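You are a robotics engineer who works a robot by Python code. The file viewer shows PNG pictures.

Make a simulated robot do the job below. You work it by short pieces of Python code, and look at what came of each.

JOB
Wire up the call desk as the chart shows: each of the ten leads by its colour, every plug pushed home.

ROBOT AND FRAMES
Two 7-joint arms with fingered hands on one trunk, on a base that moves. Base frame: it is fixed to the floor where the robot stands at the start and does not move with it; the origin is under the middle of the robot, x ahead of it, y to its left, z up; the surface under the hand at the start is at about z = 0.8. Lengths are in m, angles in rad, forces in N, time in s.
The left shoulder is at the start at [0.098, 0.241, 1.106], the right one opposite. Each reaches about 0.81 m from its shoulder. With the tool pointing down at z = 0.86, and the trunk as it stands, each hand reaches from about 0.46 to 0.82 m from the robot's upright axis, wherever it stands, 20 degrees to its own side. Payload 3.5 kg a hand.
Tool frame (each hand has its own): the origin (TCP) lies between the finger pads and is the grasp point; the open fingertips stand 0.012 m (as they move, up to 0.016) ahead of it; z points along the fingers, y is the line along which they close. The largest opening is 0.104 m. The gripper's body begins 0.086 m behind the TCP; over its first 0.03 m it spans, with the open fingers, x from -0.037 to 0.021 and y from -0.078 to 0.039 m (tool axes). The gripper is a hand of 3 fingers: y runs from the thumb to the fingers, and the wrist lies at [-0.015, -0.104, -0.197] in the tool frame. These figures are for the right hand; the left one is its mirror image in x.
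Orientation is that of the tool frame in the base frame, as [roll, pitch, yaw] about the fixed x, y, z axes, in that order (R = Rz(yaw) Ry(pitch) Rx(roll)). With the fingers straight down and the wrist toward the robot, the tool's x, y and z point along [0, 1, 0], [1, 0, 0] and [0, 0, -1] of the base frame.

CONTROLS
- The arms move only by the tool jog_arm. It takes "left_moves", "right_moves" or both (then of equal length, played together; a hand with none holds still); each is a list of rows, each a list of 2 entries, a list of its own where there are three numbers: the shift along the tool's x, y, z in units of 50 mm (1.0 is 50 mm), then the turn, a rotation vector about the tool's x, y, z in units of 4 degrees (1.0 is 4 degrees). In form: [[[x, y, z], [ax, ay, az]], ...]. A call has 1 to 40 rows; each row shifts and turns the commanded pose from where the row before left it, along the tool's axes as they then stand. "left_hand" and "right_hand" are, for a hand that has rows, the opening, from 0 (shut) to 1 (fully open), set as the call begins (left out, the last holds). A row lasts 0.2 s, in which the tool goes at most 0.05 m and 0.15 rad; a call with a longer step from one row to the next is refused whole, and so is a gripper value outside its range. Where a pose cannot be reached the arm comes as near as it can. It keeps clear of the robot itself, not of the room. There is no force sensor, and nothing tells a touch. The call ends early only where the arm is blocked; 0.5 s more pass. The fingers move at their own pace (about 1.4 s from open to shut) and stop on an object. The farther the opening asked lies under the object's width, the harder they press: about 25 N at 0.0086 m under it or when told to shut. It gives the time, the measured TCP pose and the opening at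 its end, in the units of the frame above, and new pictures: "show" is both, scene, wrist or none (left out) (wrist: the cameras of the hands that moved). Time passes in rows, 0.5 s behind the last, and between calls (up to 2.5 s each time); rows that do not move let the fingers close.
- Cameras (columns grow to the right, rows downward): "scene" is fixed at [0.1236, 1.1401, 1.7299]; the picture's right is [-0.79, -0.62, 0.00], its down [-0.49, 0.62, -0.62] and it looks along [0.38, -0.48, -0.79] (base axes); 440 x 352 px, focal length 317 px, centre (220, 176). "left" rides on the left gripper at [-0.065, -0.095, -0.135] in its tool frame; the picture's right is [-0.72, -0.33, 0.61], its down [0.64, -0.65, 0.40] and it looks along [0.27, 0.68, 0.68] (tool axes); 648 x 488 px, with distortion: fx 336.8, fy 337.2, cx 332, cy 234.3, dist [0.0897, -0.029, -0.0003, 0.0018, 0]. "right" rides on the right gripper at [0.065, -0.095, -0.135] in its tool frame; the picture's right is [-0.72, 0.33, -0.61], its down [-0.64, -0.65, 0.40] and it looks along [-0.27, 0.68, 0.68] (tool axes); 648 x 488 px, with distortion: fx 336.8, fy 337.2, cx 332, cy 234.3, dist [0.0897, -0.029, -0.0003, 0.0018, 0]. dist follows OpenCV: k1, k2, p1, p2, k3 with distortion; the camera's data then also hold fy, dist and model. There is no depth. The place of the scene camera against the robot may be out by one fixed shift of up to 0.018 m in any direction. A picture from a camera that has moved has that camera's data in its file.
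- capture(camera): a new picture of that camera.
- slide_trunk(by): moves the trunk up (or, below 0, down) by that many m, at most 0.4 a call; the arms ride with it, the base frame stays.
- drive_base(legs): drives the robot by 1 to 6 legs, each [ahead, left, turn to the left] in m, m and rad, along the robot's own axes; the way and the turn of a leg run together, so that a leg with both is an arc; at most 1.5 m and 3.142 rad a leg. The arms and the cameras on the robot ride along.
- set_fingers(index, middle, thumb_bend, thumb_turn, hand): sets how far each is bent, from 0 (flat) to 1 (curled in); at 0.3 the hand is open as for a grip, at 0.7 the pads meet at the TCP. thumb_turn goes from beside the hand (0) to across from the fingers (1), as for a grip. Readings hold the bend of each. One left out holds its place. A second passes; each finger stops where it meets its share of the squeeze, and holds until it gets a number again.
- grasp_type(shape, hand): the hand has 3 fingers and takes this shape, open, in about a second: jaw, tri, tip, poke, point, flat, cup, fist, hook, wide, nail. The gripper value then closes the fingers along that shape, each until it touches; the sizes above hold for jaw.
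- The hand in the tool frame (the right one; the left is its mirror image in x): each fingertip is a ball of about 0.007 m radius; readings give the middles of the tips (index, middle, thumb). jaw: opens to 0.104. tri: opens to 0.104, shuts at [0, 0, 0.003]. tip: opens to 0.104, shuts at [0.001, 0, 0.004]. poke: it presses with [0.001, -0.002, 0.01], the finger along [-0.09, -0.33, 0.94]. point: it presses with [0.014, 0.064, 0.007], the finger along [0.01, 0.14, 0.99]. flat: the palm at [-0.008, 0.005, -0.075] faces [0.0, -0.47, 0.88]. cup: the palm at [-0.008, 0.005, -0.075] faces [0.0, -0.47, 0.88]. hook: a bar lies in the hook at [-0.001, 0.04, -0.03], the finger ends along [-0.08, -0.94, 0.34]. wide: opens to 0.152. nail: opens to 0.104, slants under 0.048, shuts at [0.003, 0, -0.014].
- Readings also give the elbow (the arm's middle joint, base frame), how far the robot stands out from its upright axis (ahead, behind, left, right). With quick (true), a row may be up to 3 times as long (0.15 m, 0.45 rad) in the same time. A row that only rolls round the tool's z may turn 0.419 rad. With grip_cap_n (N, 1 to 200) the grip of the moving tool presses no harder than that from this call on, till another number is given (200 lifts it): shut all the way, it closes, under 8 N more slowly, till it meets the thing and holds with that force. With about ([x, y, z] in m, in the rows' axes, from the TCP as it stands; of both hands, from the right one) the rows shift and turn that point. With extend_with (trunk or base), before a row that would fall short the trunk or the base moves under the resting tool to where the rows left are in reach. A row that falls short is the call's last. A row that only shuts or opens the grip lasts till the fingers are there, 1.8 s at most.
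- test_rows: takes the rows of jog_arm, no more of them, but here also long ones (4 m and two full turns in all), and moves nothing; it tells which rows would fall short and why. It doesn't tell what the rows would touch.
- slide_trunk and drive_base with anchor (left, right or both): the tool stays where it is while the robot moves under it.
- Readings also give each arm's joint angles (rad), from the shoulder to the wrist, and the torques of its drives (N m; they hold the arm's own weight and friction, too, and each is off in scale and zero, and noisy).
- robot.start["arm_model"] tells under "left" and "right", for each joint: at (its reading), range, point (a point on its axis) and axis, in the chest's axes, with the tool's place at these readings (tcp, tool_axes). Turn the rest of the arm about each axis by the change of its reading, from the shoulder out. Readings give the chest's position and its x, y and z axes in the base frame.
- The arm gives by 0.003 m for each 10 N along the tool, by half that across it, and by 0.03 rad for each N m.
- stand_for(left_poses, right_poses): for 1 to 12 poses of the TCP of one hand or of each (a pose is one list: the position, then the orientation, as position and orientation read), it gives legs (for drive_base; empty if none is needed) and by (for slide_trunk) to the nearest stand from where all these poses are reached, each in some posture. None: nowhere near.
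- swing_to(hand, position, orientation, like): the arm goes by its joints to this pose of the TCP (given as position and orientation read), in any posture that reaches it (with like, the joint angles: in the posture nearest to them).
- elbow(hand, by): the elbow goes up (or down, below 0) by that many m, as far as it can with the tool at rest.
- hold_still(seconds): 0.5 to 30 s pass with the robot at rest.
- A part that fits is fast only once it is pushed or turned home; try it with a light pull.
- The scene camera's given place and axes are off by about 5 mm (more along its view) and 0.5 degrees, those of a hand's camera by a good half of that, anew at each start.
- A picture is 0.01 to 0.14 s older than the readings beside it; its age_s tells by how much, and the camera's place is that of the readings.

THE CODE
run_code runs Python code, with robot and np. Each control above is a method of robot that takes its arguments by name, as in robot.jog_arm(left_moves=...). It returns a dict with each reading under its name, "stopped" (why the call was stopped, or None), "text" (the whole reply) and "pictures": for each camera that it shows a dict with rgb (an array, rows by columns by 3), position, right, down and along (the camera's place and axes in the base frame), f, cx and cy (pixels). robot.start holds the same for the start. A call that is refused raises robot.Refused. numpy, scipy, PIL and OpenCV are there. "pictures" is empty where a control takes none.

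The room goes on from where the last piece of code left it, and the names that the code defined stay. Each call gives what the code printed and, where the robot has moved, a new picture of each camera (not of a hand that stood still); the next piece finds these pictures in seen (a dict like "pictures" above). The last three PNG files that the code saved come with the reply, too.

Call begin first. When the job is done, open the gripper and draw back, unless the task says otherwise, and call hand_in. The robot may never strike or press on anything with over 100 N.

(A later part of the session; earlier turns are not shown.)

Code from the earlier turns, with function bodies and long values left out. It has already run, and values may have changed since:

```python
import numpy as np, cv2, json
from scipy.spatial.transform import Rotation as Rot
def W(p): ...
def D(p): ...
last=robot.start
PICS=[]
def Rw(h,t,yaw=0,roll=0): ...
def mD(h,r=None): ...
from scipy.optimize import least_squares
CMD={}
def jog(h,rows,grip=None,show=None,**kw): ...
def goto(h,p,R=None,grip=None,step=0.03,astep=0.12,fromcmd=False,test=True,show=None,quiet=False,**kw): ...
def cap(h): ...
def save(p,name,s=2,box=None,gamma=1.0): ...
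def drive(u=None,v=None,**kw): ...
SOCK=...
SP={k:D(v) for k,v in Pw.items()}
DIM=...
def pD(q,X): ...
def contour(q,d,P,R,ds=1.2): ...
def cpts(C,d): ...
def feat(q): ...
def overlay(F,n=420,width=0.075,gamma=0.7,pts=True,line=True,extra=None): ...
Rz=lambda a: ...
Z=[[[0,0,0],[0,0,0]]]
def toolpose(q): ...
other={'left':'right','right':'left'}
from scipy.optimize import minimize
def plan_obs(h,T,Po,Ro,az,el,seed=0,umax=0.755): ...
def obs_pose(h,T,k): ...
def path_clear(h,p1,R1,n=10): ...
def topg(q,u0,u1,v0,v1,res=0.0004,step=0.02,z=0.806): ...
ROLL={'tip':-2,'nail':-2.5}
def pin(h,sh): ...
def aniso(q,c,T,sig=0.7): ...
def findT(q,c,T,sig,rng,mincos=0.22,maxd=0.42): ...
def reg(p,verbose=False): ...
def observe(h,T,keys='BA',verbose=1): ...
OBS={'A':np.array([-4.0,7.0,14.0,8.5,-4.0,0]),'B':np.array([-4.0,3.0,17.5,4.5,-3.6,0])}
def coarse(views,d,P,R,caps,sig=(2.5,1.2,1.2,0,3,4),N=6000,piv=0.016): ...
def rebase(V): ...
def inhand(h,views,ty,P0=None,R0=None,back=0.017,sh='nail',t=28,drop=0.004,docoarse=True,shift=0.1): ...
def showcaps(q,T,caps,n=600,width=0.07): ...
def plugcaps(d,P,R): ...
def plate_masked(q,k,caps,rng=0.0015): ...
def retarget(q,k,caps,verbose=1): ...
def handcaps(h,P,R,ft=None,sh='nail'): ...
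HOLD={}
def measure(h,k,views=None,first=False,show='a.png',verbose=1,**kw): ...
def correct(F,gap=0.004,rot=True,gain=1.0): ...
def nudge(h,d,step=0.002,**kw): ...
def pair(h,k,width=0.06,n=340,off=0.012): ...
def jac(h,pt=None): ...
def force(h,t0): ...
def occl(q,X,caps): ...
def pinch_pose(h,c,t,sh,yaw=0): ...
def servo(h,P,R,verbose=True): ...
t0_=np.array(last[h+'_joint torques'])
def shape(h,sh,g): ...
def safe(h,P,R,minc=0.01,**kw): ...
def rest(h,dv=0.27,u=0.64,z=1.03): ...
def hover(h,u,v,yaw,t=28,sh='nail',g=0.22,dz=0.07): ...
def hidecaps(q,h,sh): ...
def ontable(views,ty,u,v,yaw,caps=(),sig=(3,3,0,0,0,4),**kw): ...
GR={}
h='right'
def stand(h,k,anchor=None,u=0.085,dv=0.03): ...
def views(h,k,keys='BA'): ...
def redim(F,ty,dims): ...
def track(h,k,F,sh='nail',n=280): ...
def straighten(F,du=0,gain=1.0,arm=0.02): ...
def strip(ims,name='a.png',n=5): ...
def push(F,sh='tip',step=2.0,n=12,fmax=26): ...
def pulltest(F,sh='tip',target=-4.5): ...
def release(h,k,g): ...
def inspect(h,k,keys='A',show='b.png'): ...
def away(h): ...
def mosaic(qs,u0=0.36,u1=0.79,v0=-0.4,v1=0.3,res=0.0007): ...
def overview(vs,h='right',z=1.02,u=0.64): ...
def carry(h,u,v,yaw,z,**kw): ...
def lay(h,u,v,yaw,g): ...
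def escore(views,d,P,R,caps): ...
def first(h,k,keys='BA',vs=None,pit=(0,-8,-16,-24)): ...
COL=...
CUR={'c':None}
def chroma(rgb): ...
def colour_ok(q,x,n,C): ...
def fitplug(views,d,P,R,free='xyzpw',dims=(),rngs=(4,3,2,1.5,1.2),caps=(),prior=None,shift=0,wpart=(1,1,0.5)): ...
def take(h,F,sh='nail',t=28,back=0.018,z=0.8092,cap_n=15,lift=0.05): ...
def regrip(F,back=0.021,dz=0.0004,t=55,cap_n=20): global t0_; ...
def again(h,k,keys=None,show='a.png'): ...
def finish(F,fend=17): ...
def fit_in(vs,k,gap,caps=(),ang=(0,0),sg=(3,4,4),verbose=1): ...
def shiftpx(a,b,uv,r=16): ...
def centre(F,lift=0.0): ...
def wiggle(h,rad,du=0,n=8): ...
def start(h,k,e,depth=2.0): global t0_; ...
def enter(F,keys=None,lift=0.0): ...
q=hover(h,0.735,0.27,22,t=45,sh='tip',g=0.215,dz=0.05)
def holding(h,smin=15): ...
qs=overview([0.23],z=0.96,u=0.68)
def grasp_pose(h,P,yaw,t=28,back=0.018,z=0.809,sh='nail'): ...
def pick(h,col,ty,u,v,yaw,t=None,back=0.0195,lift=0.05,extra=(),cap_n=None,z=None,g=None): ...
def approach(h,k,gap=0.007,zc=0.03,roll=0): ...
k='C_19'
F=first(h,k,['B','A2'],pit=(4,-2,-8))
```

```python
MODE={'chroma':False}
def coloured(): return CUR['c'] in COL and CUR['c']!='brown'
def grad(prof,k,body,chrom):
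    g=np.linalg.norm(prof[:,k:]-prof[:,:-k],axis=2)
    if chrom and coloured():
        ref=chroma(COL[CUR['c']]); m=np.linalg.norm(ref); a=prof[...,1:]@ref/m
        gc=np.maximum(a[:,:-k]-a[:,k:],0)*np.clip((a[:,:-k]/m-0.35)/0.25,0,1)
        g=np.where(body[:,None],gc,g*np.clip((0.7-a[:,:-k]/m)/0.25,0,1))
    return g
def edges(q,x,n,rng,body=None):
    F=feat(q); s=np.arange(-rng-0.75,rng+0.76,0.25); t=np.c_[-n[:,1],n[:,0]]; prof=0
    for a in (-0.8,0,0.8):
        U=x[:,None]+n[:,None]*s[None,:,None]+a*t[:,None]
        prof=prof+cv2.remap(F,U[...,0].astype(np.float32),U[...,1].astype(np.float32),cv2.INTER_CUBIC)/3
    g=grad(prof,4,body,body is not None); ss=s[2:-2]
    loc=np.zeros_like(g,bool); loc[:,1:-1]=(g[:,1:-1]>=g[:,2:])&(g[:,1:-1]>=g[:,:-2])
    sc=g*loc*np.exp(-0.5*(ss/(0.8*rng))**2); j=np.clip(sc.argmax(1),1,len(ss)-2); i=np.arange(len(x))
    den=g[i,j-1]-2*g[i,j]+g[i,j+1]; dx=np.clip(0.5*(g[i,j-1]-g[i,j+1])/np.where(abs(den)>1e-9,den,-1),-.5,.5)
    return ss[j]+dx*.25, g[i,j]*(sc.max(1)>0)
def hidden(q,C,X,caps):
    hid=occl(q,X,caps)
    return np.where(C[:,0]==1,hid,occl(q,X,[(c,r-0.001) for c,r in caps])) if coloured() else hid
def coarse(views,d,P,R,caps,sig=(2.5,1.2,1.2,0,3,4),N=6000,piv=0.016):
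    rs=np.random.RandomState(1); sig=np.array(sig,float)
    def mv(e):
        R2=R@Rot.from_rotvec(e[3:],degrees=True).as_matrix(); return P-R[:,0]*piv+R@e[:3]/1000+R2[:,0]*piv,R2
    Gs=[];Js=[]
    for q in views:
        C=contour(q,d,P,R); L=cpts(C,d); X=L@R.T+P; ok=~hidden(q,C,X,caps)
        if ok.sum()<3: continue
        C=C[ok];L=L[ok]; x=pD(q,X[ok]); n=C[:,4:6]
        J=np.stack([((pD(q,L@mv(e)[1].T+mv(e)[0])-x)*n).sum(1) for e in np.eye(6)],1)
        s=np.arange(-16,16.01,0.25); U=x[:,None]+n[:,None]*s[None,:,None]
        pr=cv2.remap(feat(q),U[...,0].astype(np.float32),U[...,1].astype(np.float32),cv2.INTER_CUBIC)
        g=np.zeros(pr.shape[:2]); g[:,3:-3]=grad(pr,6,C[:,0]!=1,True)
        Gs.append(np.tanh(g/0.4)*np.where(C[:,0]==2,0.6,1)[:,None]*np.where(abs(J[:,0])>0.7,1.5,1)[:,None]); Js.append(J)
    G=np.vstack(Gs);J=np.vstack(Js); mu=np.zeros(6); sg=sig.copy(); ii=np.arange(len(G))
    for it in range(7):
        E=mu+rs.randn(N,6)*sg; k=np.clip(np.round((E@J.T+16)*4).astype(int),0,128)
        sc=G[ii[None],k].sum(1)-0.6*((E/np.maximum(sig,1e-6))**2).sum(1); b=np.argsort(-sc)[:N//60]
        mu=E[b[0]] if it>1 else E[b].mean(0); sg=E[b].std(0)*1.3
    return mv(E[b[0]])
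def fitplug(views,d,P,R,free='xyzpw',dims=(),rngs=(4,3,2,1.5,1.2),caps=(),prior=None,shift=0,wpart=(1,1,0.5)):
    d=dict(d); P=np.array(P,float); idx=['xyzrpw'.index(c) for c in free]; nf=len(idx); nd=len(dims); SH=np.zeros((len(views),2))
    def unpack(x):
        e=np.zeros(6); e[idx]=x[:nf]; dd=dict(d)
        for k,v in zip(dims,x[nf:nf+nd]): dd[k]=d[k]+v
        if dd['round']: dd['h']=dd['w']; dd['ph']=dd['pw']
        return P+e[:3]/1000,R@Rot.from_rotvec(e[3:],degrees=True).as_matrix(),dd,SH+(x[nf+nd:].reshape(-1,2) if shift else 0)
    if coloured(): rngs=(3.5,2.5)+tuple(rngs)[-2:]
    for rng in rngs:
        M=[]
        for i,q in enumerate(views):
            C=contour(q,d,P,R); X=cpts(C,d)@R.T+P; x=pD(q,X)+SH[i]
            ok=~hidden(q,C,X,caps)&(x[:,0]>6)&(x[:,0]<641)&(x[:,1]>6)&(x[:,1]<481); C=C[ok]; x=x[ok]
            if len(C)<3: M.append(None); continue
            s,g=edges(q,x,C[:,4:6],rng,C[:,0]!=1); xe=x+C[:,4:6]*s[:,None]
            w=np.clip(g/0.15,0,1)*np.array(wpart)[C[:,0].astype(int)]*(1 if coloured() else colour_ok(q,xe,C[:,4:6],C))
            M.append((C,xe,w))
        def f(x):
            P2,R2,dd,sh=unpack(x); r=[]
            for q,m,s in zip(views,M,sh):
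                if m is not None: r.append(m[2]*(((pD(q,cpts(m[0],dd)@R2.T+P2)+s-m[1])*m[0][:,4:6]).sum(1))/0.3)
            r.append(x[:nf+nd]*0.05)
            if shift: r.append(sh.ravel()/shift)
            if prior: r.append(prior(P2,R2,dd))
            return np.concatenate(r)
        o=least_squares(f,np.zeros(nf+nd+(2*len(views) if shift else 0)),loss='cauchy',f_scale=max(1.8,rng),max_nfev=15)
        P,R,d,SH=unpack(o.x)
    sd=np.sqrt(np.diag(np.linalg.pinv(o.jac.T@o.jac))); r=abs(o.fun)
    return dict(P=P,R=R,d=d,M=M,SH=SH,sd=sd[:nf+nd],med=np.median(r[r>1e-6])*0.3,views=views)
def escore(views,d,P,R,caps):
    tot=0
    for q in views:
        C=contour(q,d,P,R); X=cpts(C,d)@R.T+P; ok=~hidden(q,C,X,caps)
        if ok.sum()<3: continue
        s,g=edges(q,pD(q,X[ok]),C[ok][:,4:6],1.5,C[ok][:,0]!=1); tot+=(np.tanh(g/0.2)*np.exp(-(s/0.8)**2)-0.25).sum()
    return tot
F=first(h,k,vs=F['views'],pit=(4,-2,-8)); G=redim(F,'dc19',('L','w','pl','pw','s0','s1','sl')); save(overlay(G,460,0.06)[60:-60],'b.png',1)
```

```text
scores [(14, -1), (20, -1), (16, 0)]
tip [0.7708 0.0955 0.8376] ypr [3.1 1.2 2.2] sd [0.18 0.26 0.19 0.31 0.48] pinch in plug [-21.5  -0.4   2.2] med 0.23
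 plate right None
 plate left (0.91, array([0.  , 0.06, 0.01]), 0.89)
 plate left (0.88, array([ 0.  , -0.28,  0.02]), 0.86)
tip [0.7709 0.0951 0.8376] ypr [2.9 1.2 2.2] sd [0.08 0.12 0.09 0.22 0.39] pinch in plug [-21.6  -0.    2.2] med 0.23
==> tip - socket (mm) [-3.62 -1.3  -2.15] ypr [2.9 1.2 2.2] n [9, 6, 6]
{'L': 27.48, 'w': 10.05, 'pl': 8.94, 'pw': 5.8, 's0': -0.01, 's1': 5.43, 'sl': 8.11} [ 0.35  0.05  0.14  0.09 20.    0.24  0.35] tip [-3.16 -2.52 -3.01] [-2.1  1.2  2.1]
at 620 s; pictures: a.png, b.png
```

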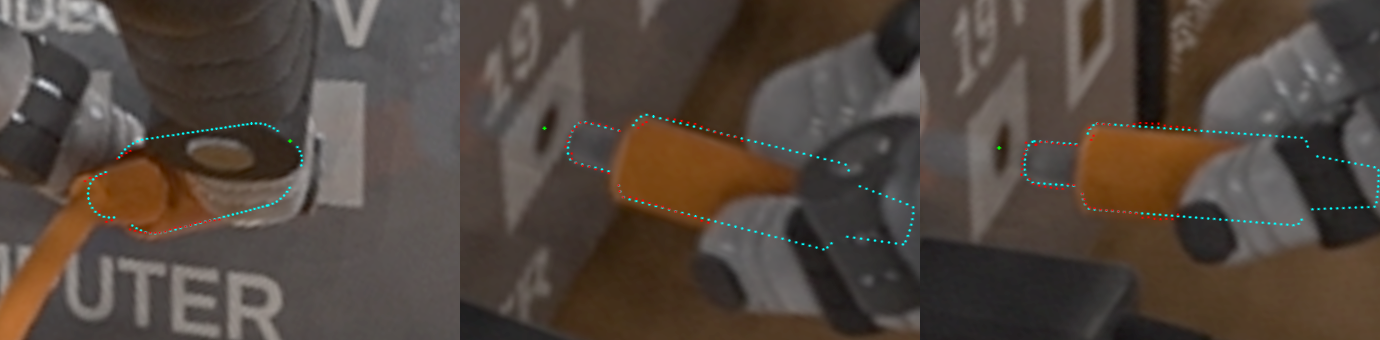

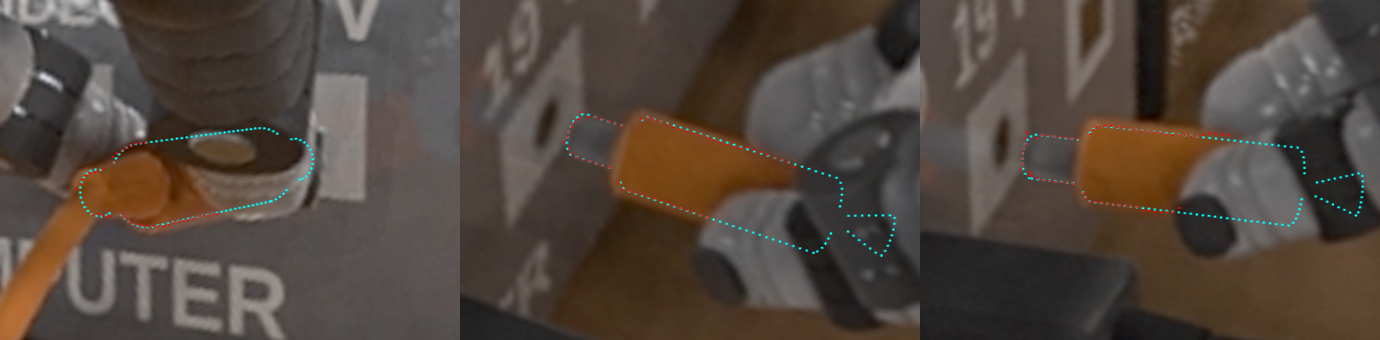

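```python
def scaled(ch,s,dx=0,dy=0):
    M=np.array([[s,0,(1-s)*323.5+dx],[0,s,(1-s)*243.5+dy]]); return cv2.warpAffine(ch,M,(648,488),flags=cv2.INTER_CUBIC|cv2.WARP_INVERSE_MAP,borderMode=cv2.BORDER_REPLICATE)
hpf=lambda a:a-cv2.GaussianBlur(a,(0,0),2)
for cam in ('left','right'):
    L_=[p['rgb'].astype(np.float32) for p in PICS if p['h']==cam][5:60:8]
    for c in (0,2):
        f=lambda x:-np.mean([np.corrcoef(hpf(scaled(im[...,c],1+x[0]/1000,x[1],x[2]))[10:-10,10:-10].ravel(),hpf(im[...,1])[10:-10,10:-10].ravel())[0,1] for im in L_])
        o=minimize(f,[0.3,0.1,0.1],method='Nelder-Mead',options=dict(xatol=0.03,fatol=1e-6,initial_simplex=[[0.3,.1,.1],[2,0,0],[0,.4,0],[0,0,.4]],maxiter=60)); print(cam,c,o.x,f([0,0,0]),o.fun)
q=F['views'][2]; x,y=pD(q,F['P']-F['R'][:,0]*0.004).astype(int)
crop=q['rgb'][y-22:y+22,x-22:x+22]; im=cv2.resize(crop,None,fx=10,fy=10,interpolation=cv2.INTER_NEAREST)
ref=chroma(COL['orange']); a=feat(q)[y-22:y+22,x-22:x+22,1:]@ref/(ref@ref); im2=cv2.resize(np.repeat(np.clip(a*200,0,255).astype(np.uint8)[...,None],3,2),None,fx=10,fy=10,interpolation=cv2.INTER_NEAREST)
im=(255*(im/255.)**0.6).astype(np.uint8)
for I in (im,im2):
    for uv,w in zip(F['M'][2][1],F['M'][2][2]):
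        if w>0.3: cv2.circle(I,(int((uv[0]-x+22.5)*10),int((uv[1]-y+22.5)*10)),2,(255,0,0),-1)
save(np.hstack([im,im2]),'a.png',1)
```

```text
left 0 [-0.0126 -0.0056 -0.0125] -0.9814259281107413 -0.9814259281107413
left 2 [ 0.0068 -0.0028  0.0045] -0.9786278624484112 -0.9786278624484112
right 0 [-0.0075  0.0036  0.0126] -0.9884107993936316 -0.9884107993936316
right 2 [-0.001  -0.0049 -0.0049] -0.9865208658658254 -0.9865208658658254
at 620 s; pictures: a.png
```

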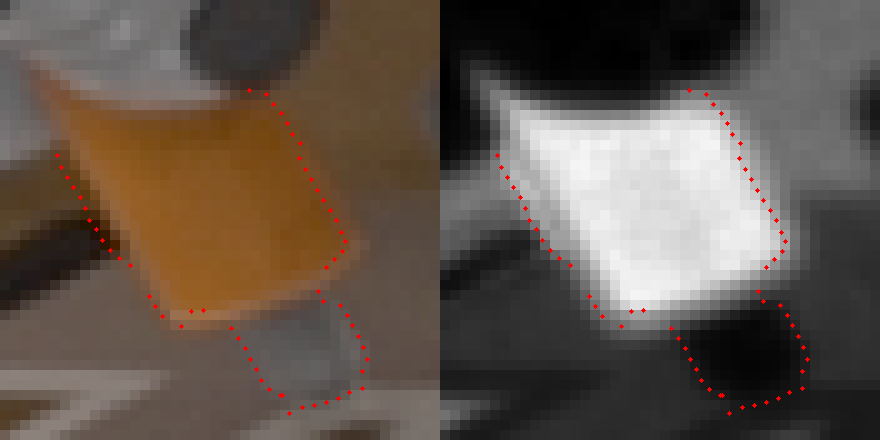

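```python
YW=np.array([.299,.587,.114],np.float32)
def feat(q):
    if 'ft2' not in q:
        im=cv2.GaussianBlur(q['rgb'].astype(np.float32),(0,0),0.5); Y=(im@YW)[...,None]; n=cv2.GaussianBlur(Y,(0,0),7)[...,None]+12
        q['ft2']=np.concatenate([Y/n*0.9,(im-Y)/n*1.3],2).astype(np.float32)
    return q['ft2']
def chroma(rgb):
    c=np.array(rgb,float); Y=c@YW; return (c-Y)/(Y+12)*1.3
def grad(prof,k,body,chrom):
    df=prof[:,k:]-prof[:,:-k]; g=np.linalg.norm(df,axis=2)
    if chrom and coloured():
        ref=chroma(COL[CUR['c']]); m=np.linalg.norm(ref); a=prof[...,1:]@ref/m
        fall=np.maximum(a[:,:-k]-a[:,k:],0); gate=np.clip((a[:,:-k]/m-0.25)/0.2,0,1)*np.clip(fall/(0.04*m),0,1)
        g=np.where(body[:,None],np.hypot(fall,df[...,0])*gate,g*np.clip((0.6-a[:,:-k]/m)/0.25,0,1))
    return g
F=first(h,k,vs=F['views'],pit=(4,-2,-8)); G=redim(F,'dc19',('L','w','pl','pw')); save(overlay(G,460,0.06)[60:-60],'b.png',1)
```

```text
scores [(49, 1), (52, 0), (53, 0)]
tip [0.7718 0.0939 0.8364] ypr [-2.   1.2  2.1] sd [0.2  0.23 0.17 0.22 0.36] pinch in plug [-22.4  -1.3   3.4] med 0.15
 plate right None
 plate left (0.91, array([ 0.  ,  0.02, -0.  ]), 0.88)
 plate left (0.88, array([ 0. , -0.3, -0. ]), 0.86)
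tip [0.7714 0.0949 0.8373] ypr [0.7 0.1 2.1] sd [0.06 0.12 0.09 0.21 0.37] pinch in plug [-22.   -0.9   3.1] med 0.21
==> tip - socket (mm) [-3.15 -1.53 -2.43] ypr [0.7 0.1 2.1] n [9, 6, 6]
{'L': 26.77, 'w': 11.43, 'pl': 10.6, 'pw': 5.73} [0.26 0.04 0.12 0.13] tip [-0.71 -2.54 -3.18] [-2.3  1.   2.1]
at 620 s; pictures: a.png, b.png
```

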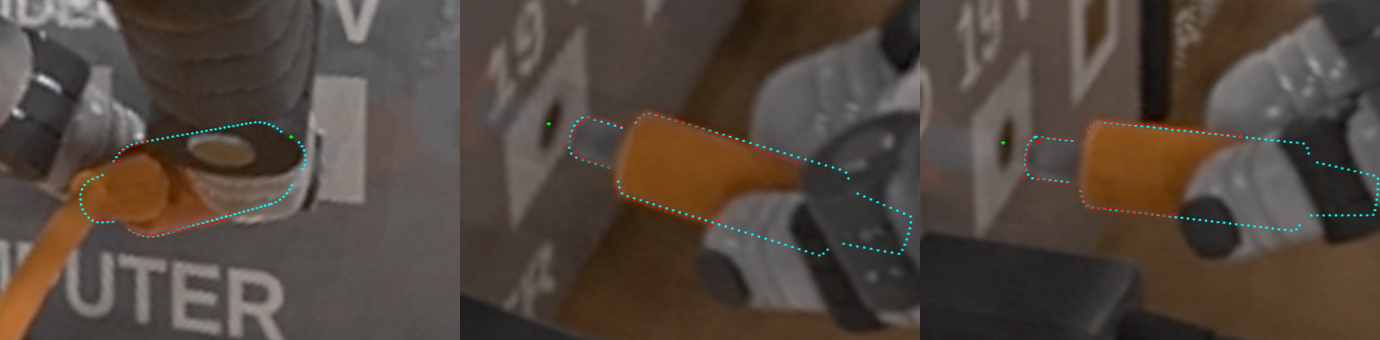

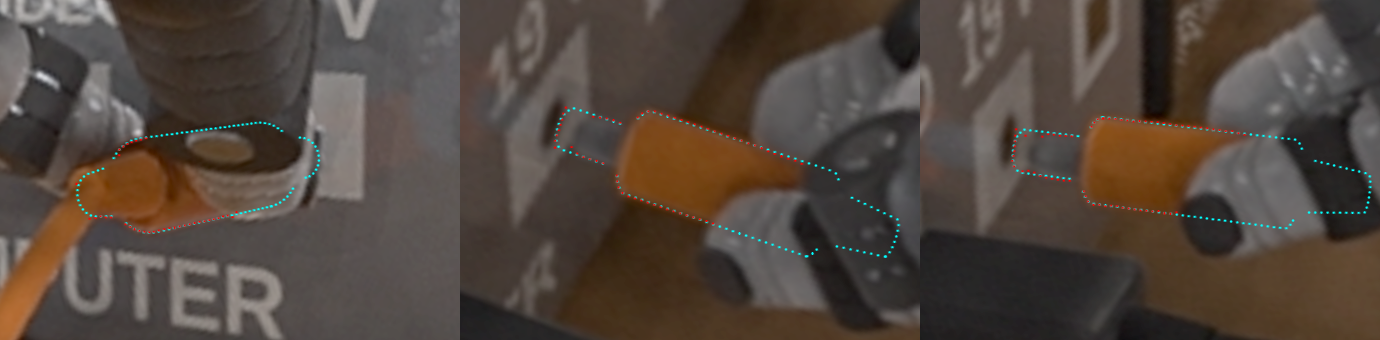

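```python
def moved(q,Pa,Ra,Pb,Rb,at):
    """shift camera q as the tool point 'at' went from pose a to pose b"""
    L=Ra.T@(at-Pa); r=dict(q); r['position']=q['position']+W(Pb+Rb@L-at); return r
def views(h,k,keys='BA'):
    o=other[h]; T=SP[k]-[0.007,0,0]; out=[]
    for key in keys: safe(o,*obs_pose(o,T,key)); out.append((reg(cap(h)),reg(cap(o))))
    own=out[-1][0]; vs=[own]
    for a,b in out:
        vs.append(b); b['hshift']=moved(b,*toolpose(a),*toolpose(own),T)['position']-b['position']
    if len(out)>1: print('hand shift between views',(D(vs[1]['hshift'])*1000).round(2))
    return vs
def measure(h,k,views=None,show='a.png',verbose=0,sh='tip'):
    ty=SOCK[k][2]; d=DIM[ty]; vs=views; P,R=toolpose(vs[0]); P0,R0=P+R@HOLD[h][0],R@HOLD[h][1]
    caps=handcaps(h,P,R,sh=sh); cp=caps+plugcaps(d,P0,R0); v2=[]
    for q in vs:
        r=dict(retarget(q,k,cp,verbose)); s=q.get('hshift')
        if s is not None and np.linalg.norm(s)>0.0003: r['position']=r['position']+s
        v2.append(r)
    F=inhand(h,v2,ty,P0,R0,docoarse=False,shift=0.07,sh=sh)
    P,R=F['tool']; HOLD[h]=(R.T@(F['P']-P),R.T@F['R']); F['h']=h; F['k']=k
    print('==> tip - socket (mm)',((F['tip']-SP[k])*1000).round(2),'n',[q['n'] for q in vs])
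    if show: save(overlay(F,520 if len(vs)<3 else 440,0.06,extra=SP[k])[70:-70],show,1)
    return F
x,_,inf=plan_obs('left',SP[k]-[0.007,0,0],*mD(h),70,72); print(x.round(1),inf)
```

```text
[-6.2 -2.2 18.1  8.2 -6.4  6.2] {'J': np.float64(17.52), 'az': 73, 'el': 58, 'dist': np.float64(0.293), 'uv': (224, 58), 'cl': np.float64(0.034), 'um': np.float64(0.749), 'bend': 70, 'wr': np.float64(0.47)}
at 620 s; pictures: none, as the robot has not moved
```

```python
F=enter(F,['B','A2'],lift=0.0002); save(F['im'],'a.png',1.3)
```

```text
hand shift between views [-0.02 -0.28  0.44]
tip [0.7703 0.0949 0.8386] ypr [-1.9  1.3  2.1] sd [0.08 0.15 0.09 0.21 0.4 ] pinch in plug [-22.6  -0.9   3.3] med 0.18
==> tip - socket (mm) [-4.23 -1.5  -1.15] n [9, 7, 6]
  bias spread [-0.5  0.1 -0.1 -0.6  0.2  0.2  0.5  0.2]
 gap 7.6 ang [-3.   1.3] F [ 3.8  0.8 -1. ] give -0.5 pinch [-21.2  -0.6   4. ] sep 21.3 x [ 1.  -1.1] med 0.11
 gap 7.2 ang [-4.2  1.4] F [1.9 0.7 0. ] give -0.7 pinch [-20.7  -1.    3.6] sep 21.2 x [ 1.2 -1.1] med 0.10
in
at 629 s; pictures: scene, right, b.png, a.png
```

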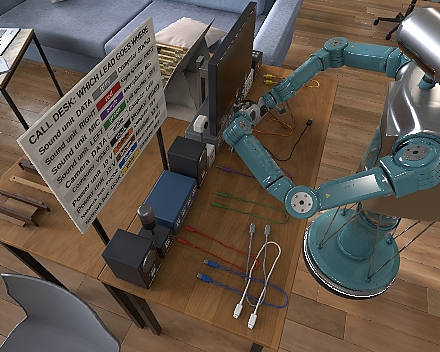

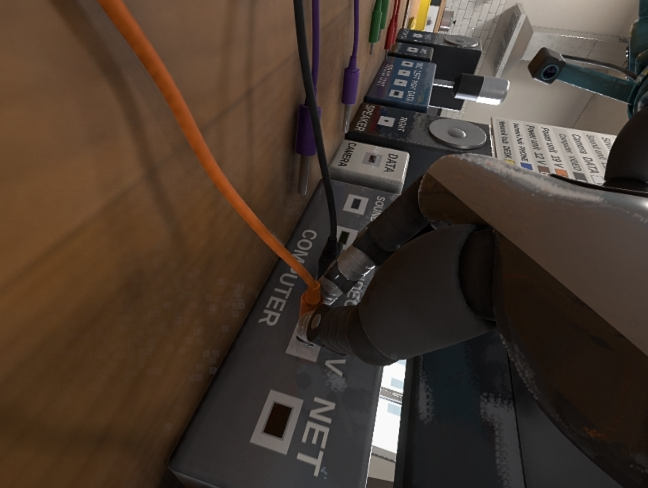

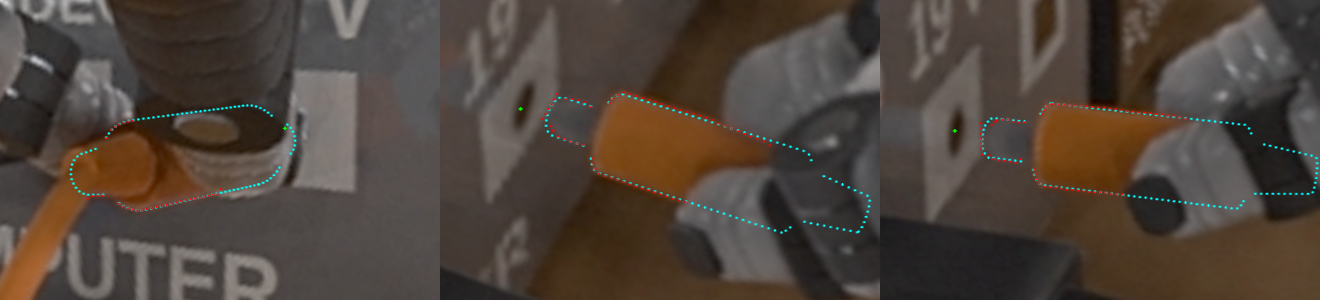

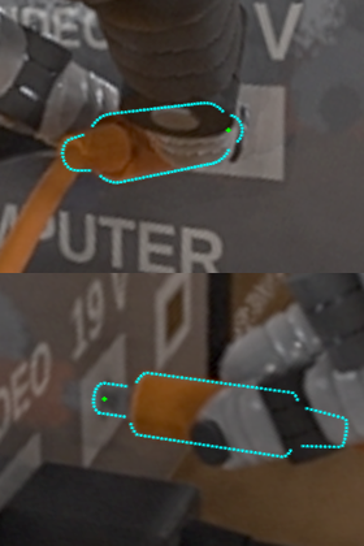

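```python
def deepen(F,depth=0.004,fmax=9,n=5,step=1.8):
    h,k=F['h'],F['k']; pl=F['d']['pl']/1000; ims=[]
    for i in range(n):
        straighten(F,step,0.6); F=track(h,k,F,'tip'); ims.append(F['im'])
        if pl-F['gap']>depth or F['f'][0]>fmax or abs(F['pinch'][2])>6.2: break
    strip(ims); F['depth']=pl-F['gap']; return F
def regrip(F,back=0.021,dz=0.0008,t=55,cap_n=20):
    global t0_
    h,k=F['h'],F['k']; d=F['d']
    jog(h,Z,(d['w']+7)/104); nudge(h,[-7,0,5],step=0.004); F=track(h,k,F,'tip'); save(F['im'],'c.png',1)
    assert abs(F['ang']).max()<9 and F['med']<0.3,'drooped'
    c=F['P']-F['R'][:,0]*back+[0,0,dz]
    servo(h,*pinch_pose(h,c,t,'tip'),False); servo(h,*pinch_pose(h,c,t,'tip'),False); t0_=np.array(last[h+'_joint torques'])
    jog(h,Z,0.0,grip_cap_n=cap_n); return track(h,k,F,'tip')
jog(h,Z,0.0,grip_cap_n=10); F=deepen(F)
```

```text
gap 6.4 ang [-1.5  0.6] F [ 5.1  1.  -0.8] give 0.3 pinch [-20.7  -0.9   4.2] sep 18.1 x [ 1.1 -1.9] med 0.10
 gap 6.3 ang [-0.5  0.8] F [ 6.5  1.6 -1.2] give 1.7 pinch [-20.4  -0.9   4.3] sep 18.1 x [ 1.1 -1.9] med 0.14
 gap 5.5 ang [  1.6 -10.8] F [ 2.9 -0.3 -3.2] give -0.1 pinch [-17.3   2.   11.4] sep 9.7 x [ 1.8 -3. ] med 0.20
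at 632 s; pictures: scene, right, a.png
```

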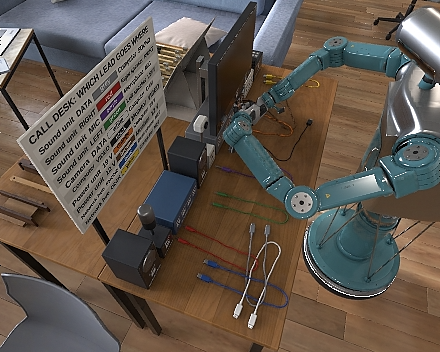

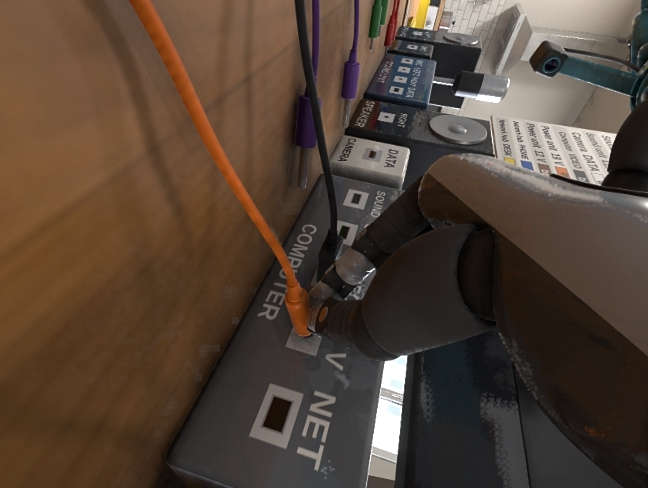

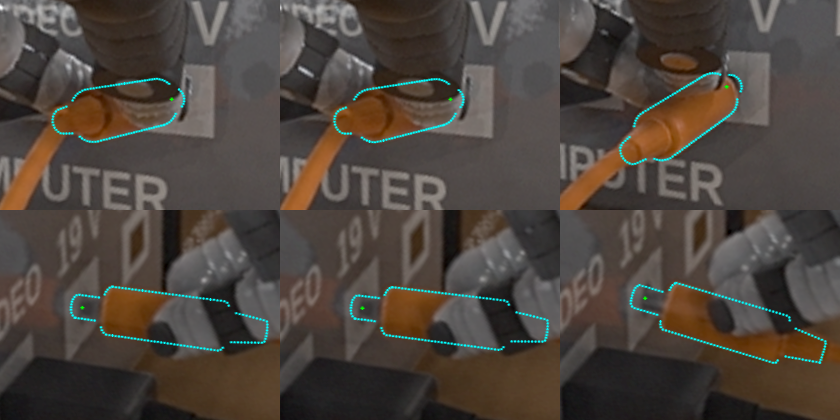

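```python
nudge(h,[0,0,4],step=0.002); jog(h,Z,0.18); nudge(h,[-5,0,0],step=0.003); F=track(h,k,F,'tip'); save(F['im'],'a.png',1.5)
```

```text
gap 5.8 ang [ 1.6 -8.4] F [-0.3 -0.9  0.2] give -0.8 pinch [-21.3   2.   13.1] sep 32.1 x [ 0.2 -0.2] med 0.32
at 635 s; pictures: scene, right, a.png
```

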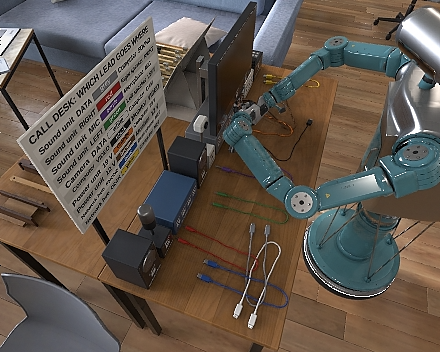

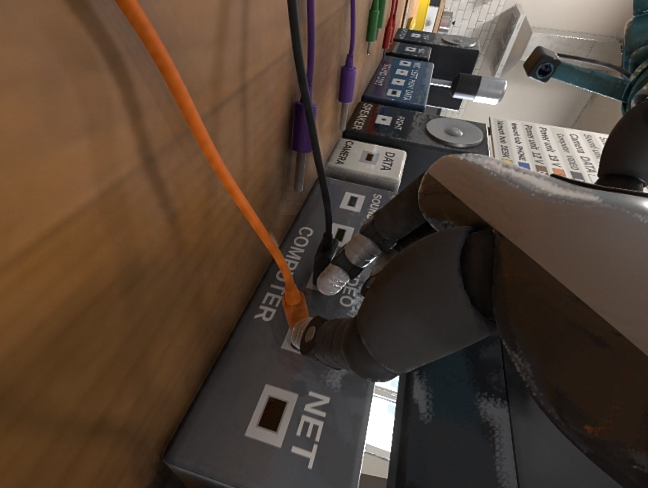

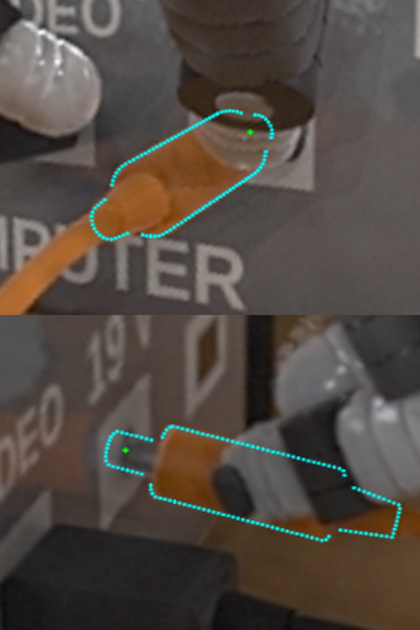

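```python
def retake(F,back=0.021,dz=0.0006,t=53,cap_n=20):
    global t0_
    h,k=F['h'],F['k']; yw,pt=F['ang']; tt=float(np.clip(t-pt,t-3,61)); c=F['P']-F['R'][:,0]*back+[0,0,dz]
    jog(h,Z,(F['d']['w']+5.5)/104); P,R=pinch_pose(h,c,tt,'tip',float(np.clip(yw,-6,6)))
    servo(h,P,R,False); servo(h,P,R,False); t0_=np.array(last[h+'_joint torques']); jog(h,Z,0.0,grip_cap_n=cap_n)
    if abs(F['ang']).max()>2.5:
        dR=Rot.from_rotvec(np.cross(F['R'][:,0],[1,0,0])*0.9).as_matrix(); S=SP[k]+[0.001,0,0]; P,R=CMD[h]
        goto(h,S+dR@(P-S),dR@R,fromcmd=True,step=0.002,astep=0.03,quiet=True); F['ang']=F['ang']*0.2
    return track(h,k,F,'tip')
F=retake(F); F=push(F)
```

```text
gap 6.6 ang [-0.4  0.1] F [ 5.6  4.3 -2.3] give -1.4 pinch [-20.3  -0.8   0.1] sep 19.7 x [0.9 0.1] med 0.11
 gap 6.5 ang [-1.4 -0.4] F [ 9.7  4.6 -2.4] give -0.0 pinch [-19.8  -0.4  -0.3] sep 18.9 x [0.9 1. ] med 0.12
 gap 5.7 ang [-2.2 -0.8] F [11.5  4.4 -2.7] give 1.1 pinch [-19.6  -0.7   0. ] sep 18.9 x [0.9 1. ] med 0.13
 gap 5.3 ang [-1.4 -1.1] F [12.4  3.4 -2.2] give 2.5 pinch [-19.8  -0.5  -0.1] sep 19.2 x [1.5 1. ] med 0.10
 gap 4.8 ang [-1.7 -0.5] F [15.7  4.3 -2.8] give 3.3 pinch [-19.9  -0.   -0.3] sep 18.7 x [1.5 2.3] med 0.13
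 gap 4.0 ang [-2.6 -0.2] F [16.   2.8 -1.9] give 4.4 pinch [-19.7  -0.2  -0.1] sep 18.7 x [1.5 2.3] med 0.14
 gap 0.6 ang [-1.   0.9] F [15.5  2.8 -2.3] give 3.3 pinch [-19.5  -0.5  -0. ] sep 18.2 x [0.7 2.3] med 0.11
 gap -0.0 ang [-0.3  1.9] F [16.6  3.2 -2.7] give 3.6 pinch [-19.2  -0.4  -0.1] sep 18.2 x [0.7 2.3] med 0.08
 gap -0.1 ang [0.6 0.6] F [17.6  3.2 -2.3] give 4.7 pinch [-18.5  -0.8  -0.1] sep 19.0 x [0.7 1. ] med 0.08
at 645 s; pictures: scene, right, a.png
```

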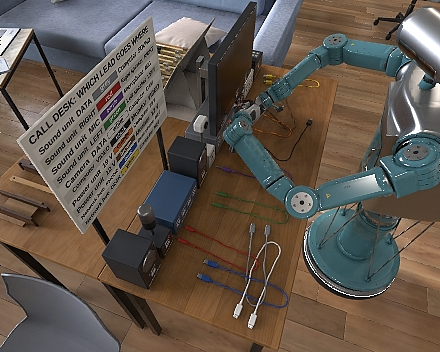

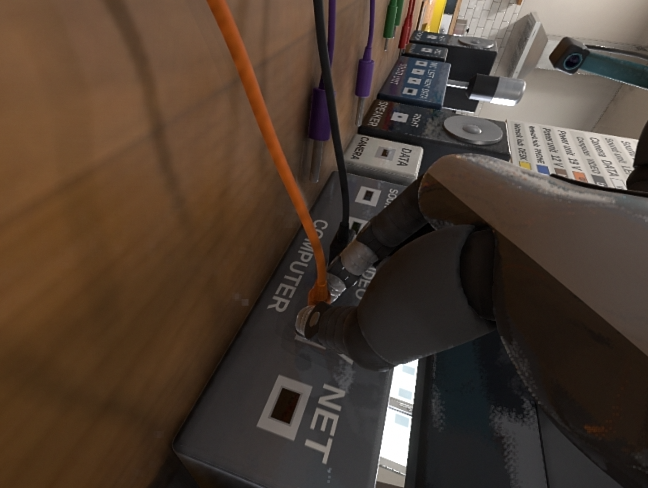

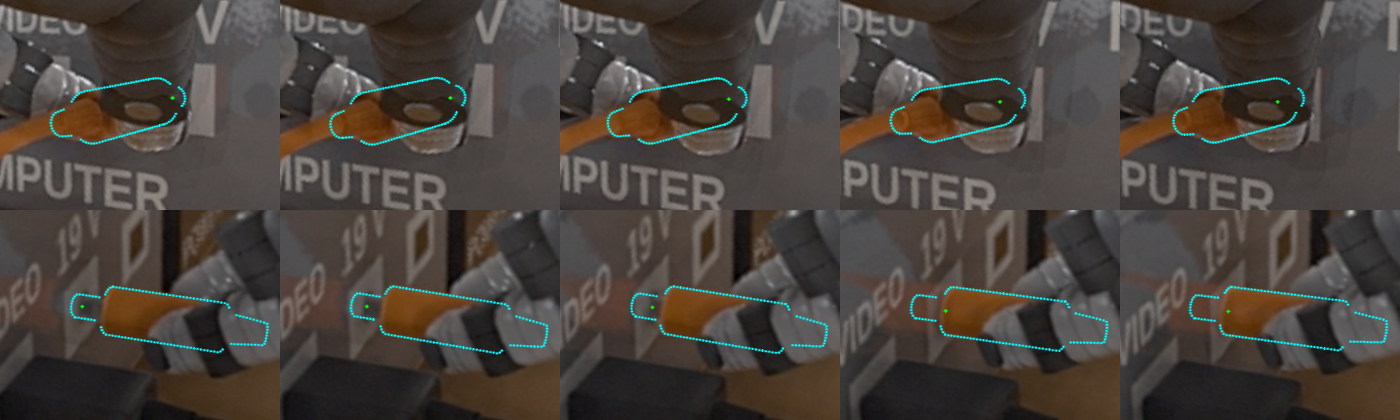

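```python
import inspect as _ins
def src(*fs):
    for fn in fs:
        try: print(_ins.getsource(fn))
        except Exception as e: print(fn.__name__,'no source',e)
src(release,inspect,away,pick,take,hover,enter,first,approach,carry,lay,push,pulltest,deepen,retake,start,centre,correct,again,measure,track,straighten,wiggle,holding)
```

```text
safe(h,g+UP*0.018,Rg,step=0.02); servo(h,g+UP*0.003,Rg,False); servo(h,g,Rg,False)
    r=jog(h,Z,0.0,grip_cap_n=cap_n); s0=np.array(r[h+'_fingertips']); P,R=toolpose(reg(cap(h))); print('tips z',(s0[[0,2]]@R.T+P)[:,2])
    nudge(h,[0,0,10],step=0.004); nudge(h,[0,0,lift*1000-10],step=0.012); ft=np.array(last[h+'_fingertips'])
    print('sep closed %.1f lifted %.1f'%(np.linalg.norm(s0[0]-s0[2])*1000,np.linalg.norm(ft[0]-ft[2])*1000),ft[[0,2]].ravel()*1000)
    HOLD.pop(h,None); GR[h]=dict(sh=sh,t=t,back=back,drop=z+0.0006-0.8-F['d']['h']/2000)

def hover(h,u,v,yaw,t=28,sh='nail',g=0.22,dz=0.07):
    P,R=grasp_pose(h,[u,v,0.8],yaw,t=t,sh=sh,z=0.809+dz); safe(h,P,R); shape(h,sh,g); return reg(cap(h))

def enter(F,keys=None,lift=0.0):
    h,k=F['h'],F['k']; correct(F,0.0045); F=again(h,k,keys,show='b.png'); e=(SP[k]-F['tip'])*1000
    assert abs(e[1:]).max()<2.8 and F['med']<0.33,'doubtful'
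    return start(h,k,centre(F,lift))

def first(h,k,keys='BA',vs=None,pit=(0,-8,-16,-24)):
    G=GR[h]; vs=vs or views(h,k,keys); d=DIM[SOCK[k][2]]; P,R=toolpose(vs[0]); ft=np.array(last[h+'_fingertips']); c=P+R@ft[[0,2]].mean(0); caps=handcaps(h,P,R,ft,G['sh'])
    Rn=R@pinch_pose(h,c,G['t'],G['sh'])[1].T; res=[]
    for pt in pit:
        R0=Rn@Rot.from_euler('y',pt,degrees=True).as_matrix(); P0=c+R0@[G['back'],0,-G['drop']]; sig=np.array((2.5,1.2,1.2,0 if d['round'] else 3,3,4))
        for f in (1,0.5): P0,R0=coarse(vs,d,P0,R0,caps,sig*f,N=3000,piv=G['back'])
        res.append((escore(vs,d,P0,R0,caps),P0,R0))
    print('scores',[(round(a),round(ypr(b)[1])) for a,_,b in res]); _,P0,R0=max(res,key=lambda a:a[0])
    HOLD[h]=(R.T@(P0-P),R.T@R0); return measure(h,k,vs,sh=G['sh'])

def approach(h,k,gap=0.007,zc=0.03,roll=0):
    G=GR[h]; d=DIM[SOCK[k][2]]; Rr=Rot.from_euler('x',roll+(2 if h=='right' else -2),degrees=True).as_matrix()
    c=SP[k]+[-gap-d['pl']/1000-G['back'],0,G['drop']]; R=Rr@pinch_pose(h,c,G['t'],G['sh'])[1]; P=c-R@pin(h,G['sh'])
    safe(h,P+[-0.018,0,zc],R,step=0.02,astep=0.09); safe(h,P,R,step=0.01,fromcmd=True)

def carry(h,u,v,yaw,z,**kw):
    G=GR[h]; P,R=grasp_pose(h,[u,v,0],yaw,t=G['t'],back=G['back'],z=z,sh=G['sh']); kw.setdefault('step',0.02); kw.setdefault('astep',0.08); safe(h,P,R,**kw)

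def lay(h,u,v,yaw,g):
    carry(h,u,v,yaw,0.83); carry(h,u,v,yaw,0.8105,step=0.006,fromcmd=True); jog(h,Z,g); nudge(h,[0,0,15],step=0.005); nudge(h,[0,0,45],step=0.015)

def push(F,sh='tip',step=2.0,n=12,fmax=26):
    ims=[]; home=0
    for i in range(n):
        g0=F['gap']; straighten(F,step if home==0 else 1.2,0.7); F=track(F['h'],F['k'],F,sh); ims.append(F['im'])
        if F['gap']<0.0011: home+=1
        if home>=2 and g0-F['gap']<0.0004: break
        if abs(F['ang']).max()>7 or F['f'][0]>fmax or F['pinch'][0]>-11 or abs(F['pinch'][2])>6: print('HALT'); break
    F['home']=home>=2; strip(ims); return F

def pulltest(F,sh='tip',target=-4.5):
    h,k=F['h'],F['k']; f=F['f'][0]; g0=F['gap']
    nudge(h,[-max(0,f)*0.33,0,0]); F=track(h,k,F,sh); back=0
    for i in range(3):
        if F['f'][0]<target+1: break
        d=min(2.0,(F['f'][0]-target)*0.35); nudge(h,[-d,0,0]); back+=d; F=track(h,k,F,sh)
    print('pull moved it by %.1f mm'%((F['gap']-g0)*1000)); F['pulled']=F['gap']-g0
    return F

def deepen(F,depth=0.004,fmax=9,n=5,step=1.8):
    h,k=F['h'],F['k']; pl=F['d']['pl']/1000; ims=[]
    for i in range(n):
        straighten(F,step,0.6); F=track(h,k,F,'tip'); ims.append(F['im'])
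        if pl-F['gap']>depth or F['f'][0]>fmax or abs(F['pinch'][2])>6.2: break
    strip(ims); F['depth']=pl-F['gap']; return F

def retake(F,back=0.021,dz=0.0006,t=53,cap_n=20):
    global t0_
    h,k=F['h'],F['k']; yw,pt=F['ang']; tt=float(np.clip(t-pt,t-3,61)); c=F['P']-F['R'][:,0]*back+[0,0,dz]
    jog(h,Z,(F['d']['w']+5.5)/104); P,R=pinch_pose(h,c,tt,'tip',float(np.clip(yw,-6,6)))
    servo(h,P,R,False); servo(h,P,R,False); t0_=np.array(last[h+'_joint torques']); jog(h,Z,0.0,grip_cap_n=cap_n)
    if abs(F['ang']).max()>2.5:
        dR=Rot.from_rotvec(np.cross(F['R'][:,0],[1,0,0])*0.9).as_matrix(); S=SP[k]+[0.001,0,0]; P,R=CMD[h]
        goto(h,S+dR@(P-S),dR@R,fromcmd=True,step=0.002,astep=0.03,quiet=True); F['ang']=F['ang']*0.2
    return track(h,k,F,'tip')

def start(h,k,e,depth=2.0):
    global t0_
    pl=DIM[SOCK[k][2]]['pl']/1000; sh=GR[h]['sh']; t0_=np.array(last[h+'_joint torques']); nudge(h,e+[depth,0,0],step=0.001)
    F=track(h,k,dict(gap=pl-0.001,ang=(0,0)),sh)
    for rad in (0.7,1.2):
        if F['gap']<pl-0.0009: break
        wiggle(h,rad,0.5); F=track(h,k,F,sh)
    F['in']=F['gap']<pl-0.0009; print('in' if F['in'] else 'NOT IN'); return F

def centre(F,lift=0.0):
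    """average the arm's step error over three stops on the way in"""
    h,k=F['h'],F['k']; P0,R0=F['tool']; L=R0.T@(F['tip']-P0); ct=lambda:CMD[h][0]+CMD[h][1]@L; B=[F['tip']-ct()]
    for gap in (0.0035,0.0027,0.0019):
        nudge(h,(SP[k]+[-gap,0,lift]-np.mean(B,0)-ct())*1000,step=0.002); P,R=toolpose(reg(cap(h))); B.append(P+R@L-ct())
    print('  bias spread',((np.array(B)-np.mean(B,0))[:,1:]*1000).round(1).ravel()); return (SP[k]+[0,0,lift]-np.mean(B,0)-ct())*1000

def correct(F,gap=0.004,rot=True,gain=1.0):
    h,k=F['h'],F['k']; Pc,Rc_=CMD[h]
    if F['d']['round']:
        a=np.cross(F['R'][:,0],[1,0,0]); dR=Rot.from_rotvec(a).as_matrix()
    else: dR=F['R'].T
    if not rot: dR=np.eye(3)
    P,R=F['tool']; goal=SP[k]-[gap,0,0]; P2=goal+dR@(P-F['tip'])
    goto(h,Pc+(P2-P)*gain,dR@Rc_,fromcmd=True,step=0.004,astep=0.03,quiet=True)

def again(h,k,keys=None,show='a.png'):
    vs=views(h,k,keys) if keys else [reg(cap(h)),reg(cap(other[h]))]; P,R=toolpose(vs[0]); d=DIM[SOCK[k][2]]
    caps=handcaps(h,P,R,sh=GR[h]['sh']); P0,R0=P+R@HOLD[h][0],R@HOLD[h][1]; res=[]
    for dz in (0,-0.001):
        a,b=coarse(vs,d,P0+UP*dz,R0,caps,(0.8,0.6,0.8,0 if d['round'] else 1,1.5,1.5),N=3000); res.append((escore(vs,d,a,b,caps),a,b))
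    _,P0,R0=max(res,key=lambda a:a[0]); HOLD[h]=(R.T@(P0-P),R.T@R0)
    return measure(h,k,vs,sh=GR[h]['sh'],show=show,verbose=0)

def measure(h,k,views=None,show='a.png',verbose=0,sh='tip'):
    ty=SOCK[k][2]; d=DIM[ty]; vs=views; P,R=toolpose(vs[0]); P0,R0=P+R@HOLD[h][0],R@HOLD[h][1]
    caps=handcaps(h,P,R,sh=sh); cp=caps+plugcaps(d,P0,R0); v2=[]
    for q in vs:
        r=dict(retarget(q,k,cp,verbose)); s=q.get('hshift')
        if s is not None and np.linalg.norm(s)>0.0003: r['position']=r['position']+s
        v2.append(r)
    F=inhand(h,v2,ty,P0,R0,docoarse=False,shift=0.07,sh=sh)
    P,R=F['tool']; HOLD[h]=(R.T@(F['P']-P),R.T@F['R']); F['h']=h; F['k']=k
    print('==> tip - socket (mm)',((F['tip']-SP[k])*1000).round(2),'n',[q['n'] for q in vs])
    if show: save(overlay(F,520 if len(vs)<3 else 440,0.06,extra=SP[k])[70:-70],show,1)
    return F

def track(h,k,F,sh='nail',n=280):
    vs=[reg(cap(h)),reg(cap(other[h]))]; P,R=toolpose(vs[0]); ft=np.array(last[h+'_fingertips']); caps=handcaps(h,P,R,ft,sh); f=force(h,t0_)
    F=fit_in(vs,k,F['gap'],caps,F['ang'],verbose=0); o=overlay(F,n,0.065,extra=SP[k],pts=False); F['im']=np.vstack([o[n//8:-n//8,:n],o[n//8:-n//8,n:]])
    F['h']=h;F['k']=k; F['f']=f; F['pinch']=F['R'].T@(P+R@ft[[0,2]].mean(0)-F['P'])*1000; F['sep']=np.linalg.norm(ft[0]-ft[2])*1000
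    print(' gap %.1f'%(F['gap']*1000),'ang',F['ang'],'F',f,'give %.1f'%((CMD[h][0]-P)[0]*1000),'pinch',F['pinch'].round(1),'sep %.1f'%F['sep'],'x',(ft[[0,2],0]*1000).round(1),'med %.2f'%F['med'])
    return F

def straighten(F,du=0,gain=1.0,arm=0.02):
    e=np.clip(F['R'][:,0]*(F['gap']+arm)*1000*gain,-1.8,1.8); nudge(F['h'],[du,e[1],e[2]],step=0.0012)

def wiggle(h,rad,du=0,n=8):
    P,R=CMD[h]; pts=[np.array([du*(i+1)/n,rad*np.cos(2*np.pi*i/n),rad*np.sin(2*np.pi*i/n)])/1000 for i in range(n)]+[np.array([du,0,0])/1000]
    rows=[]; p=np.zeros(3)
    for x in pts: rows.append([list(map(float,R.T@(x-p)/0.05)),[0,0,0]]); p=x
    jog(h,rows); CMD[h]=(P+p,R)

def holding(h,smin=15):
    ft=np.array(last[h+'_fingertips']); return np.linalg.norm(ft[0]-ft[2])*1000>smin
at 645 s; pictures: none, as the robot has not moved
```

```python
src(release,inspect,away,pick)
def finish(F,fend=17,key='A',extra=8):
    h,k=F['h'],F['k']
    for i in range(4):
        if F['f'][0]>fend or abs(F['pinch'][2])>5 or F['pinch'][0]>-12: break
        straighten(F,1.5,0.6); F=track(h,k,F,'tip')
    F=pulltest(F,target=-4); nudge(h,[1.5,0,0]); release(h,k,(F['d']['w']+extra)/104)
    G=inspect(h,k,[key]); return G
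G=finish(F,key='A2',extra=7)
```

```text
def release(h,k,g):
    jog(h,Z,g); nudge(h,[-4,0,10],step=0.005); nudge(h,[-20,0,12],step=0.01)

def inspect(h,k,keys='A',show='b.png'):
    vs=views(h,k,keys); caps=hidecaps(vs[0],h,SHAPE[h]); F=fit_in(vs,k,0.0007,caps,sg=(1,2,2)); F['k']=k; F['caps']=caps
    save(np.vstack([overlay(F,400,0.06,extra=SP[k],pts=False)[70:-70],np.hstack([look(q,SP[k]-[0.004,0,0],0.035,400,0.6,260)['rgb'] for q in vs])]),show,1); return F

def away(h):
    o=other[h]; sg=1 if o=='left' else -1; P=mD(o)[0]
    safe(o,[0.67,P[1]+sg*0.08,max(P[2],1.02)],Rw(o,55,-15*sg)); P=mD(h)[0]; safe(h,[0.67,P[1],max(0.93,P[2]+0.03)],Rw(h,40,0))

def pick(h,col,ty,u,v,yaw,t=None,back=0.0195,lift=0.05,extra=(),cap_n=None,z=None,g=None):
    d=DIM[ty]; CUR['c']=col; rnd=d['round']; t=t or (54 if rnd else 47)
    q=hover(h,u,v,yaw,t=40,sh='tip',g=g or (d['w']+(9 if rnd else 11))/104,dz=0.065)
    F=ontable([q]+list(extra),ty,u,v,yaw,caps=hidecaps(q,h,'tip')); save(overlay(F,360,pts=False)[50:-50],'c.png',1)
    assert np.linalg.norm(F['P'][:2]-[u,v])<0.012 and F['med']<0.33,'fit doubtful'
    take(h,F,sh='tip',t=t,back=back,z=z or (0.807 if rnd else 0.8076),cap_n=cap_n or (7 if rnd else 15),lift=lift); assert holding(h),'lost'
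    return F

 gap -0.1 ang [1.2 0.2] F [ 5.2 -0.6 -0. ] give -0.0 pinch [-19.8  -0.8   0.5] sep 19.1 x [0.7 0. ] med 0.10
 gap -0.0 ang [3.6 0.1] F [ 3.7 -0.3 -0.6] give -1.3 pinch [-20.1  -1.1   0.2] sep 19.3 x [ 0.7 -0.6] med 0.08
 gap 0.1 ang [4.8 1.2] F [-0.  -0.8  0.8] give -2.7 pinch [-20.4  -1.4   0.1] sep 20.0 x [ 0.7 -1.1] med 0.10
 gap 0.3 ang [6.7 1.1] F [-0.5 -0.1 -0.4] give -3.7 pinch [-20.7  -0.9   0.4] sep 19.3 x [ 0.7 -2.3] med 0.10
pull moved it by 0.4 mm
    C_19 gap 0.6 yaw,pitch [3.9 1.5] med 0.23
at 652 s; pictures: scene, right, b.png
```

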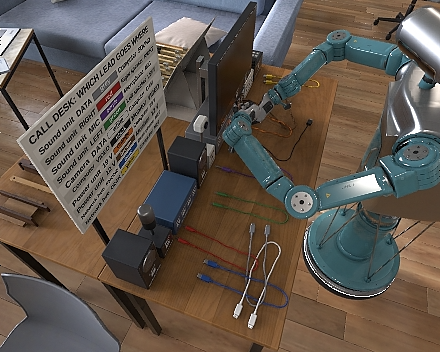

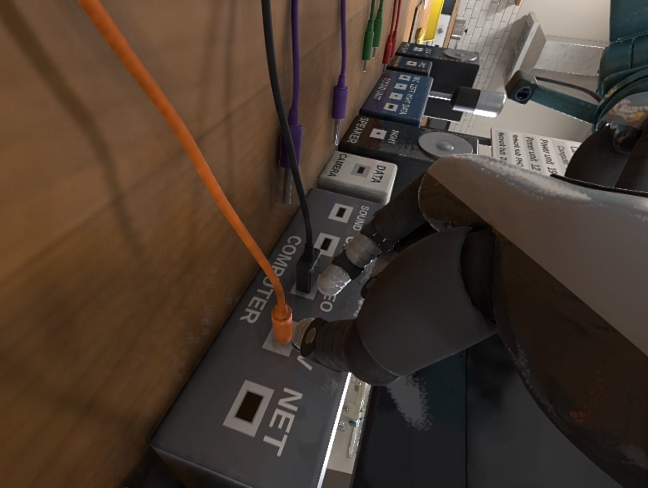

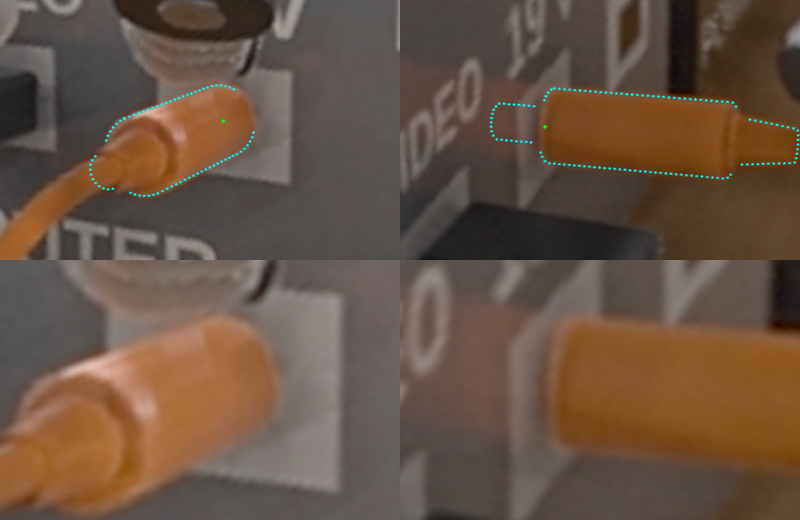

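```python
G=inspect('right','C_19',['A2','B'])
```

```text
hand shift between views [ 0.02 -0.08 -0.32]
    C_19 gap 0.7 yaw,pitch [4.  1.3] med 0.24
at 653 s; pictures: scene, left, b.png
```

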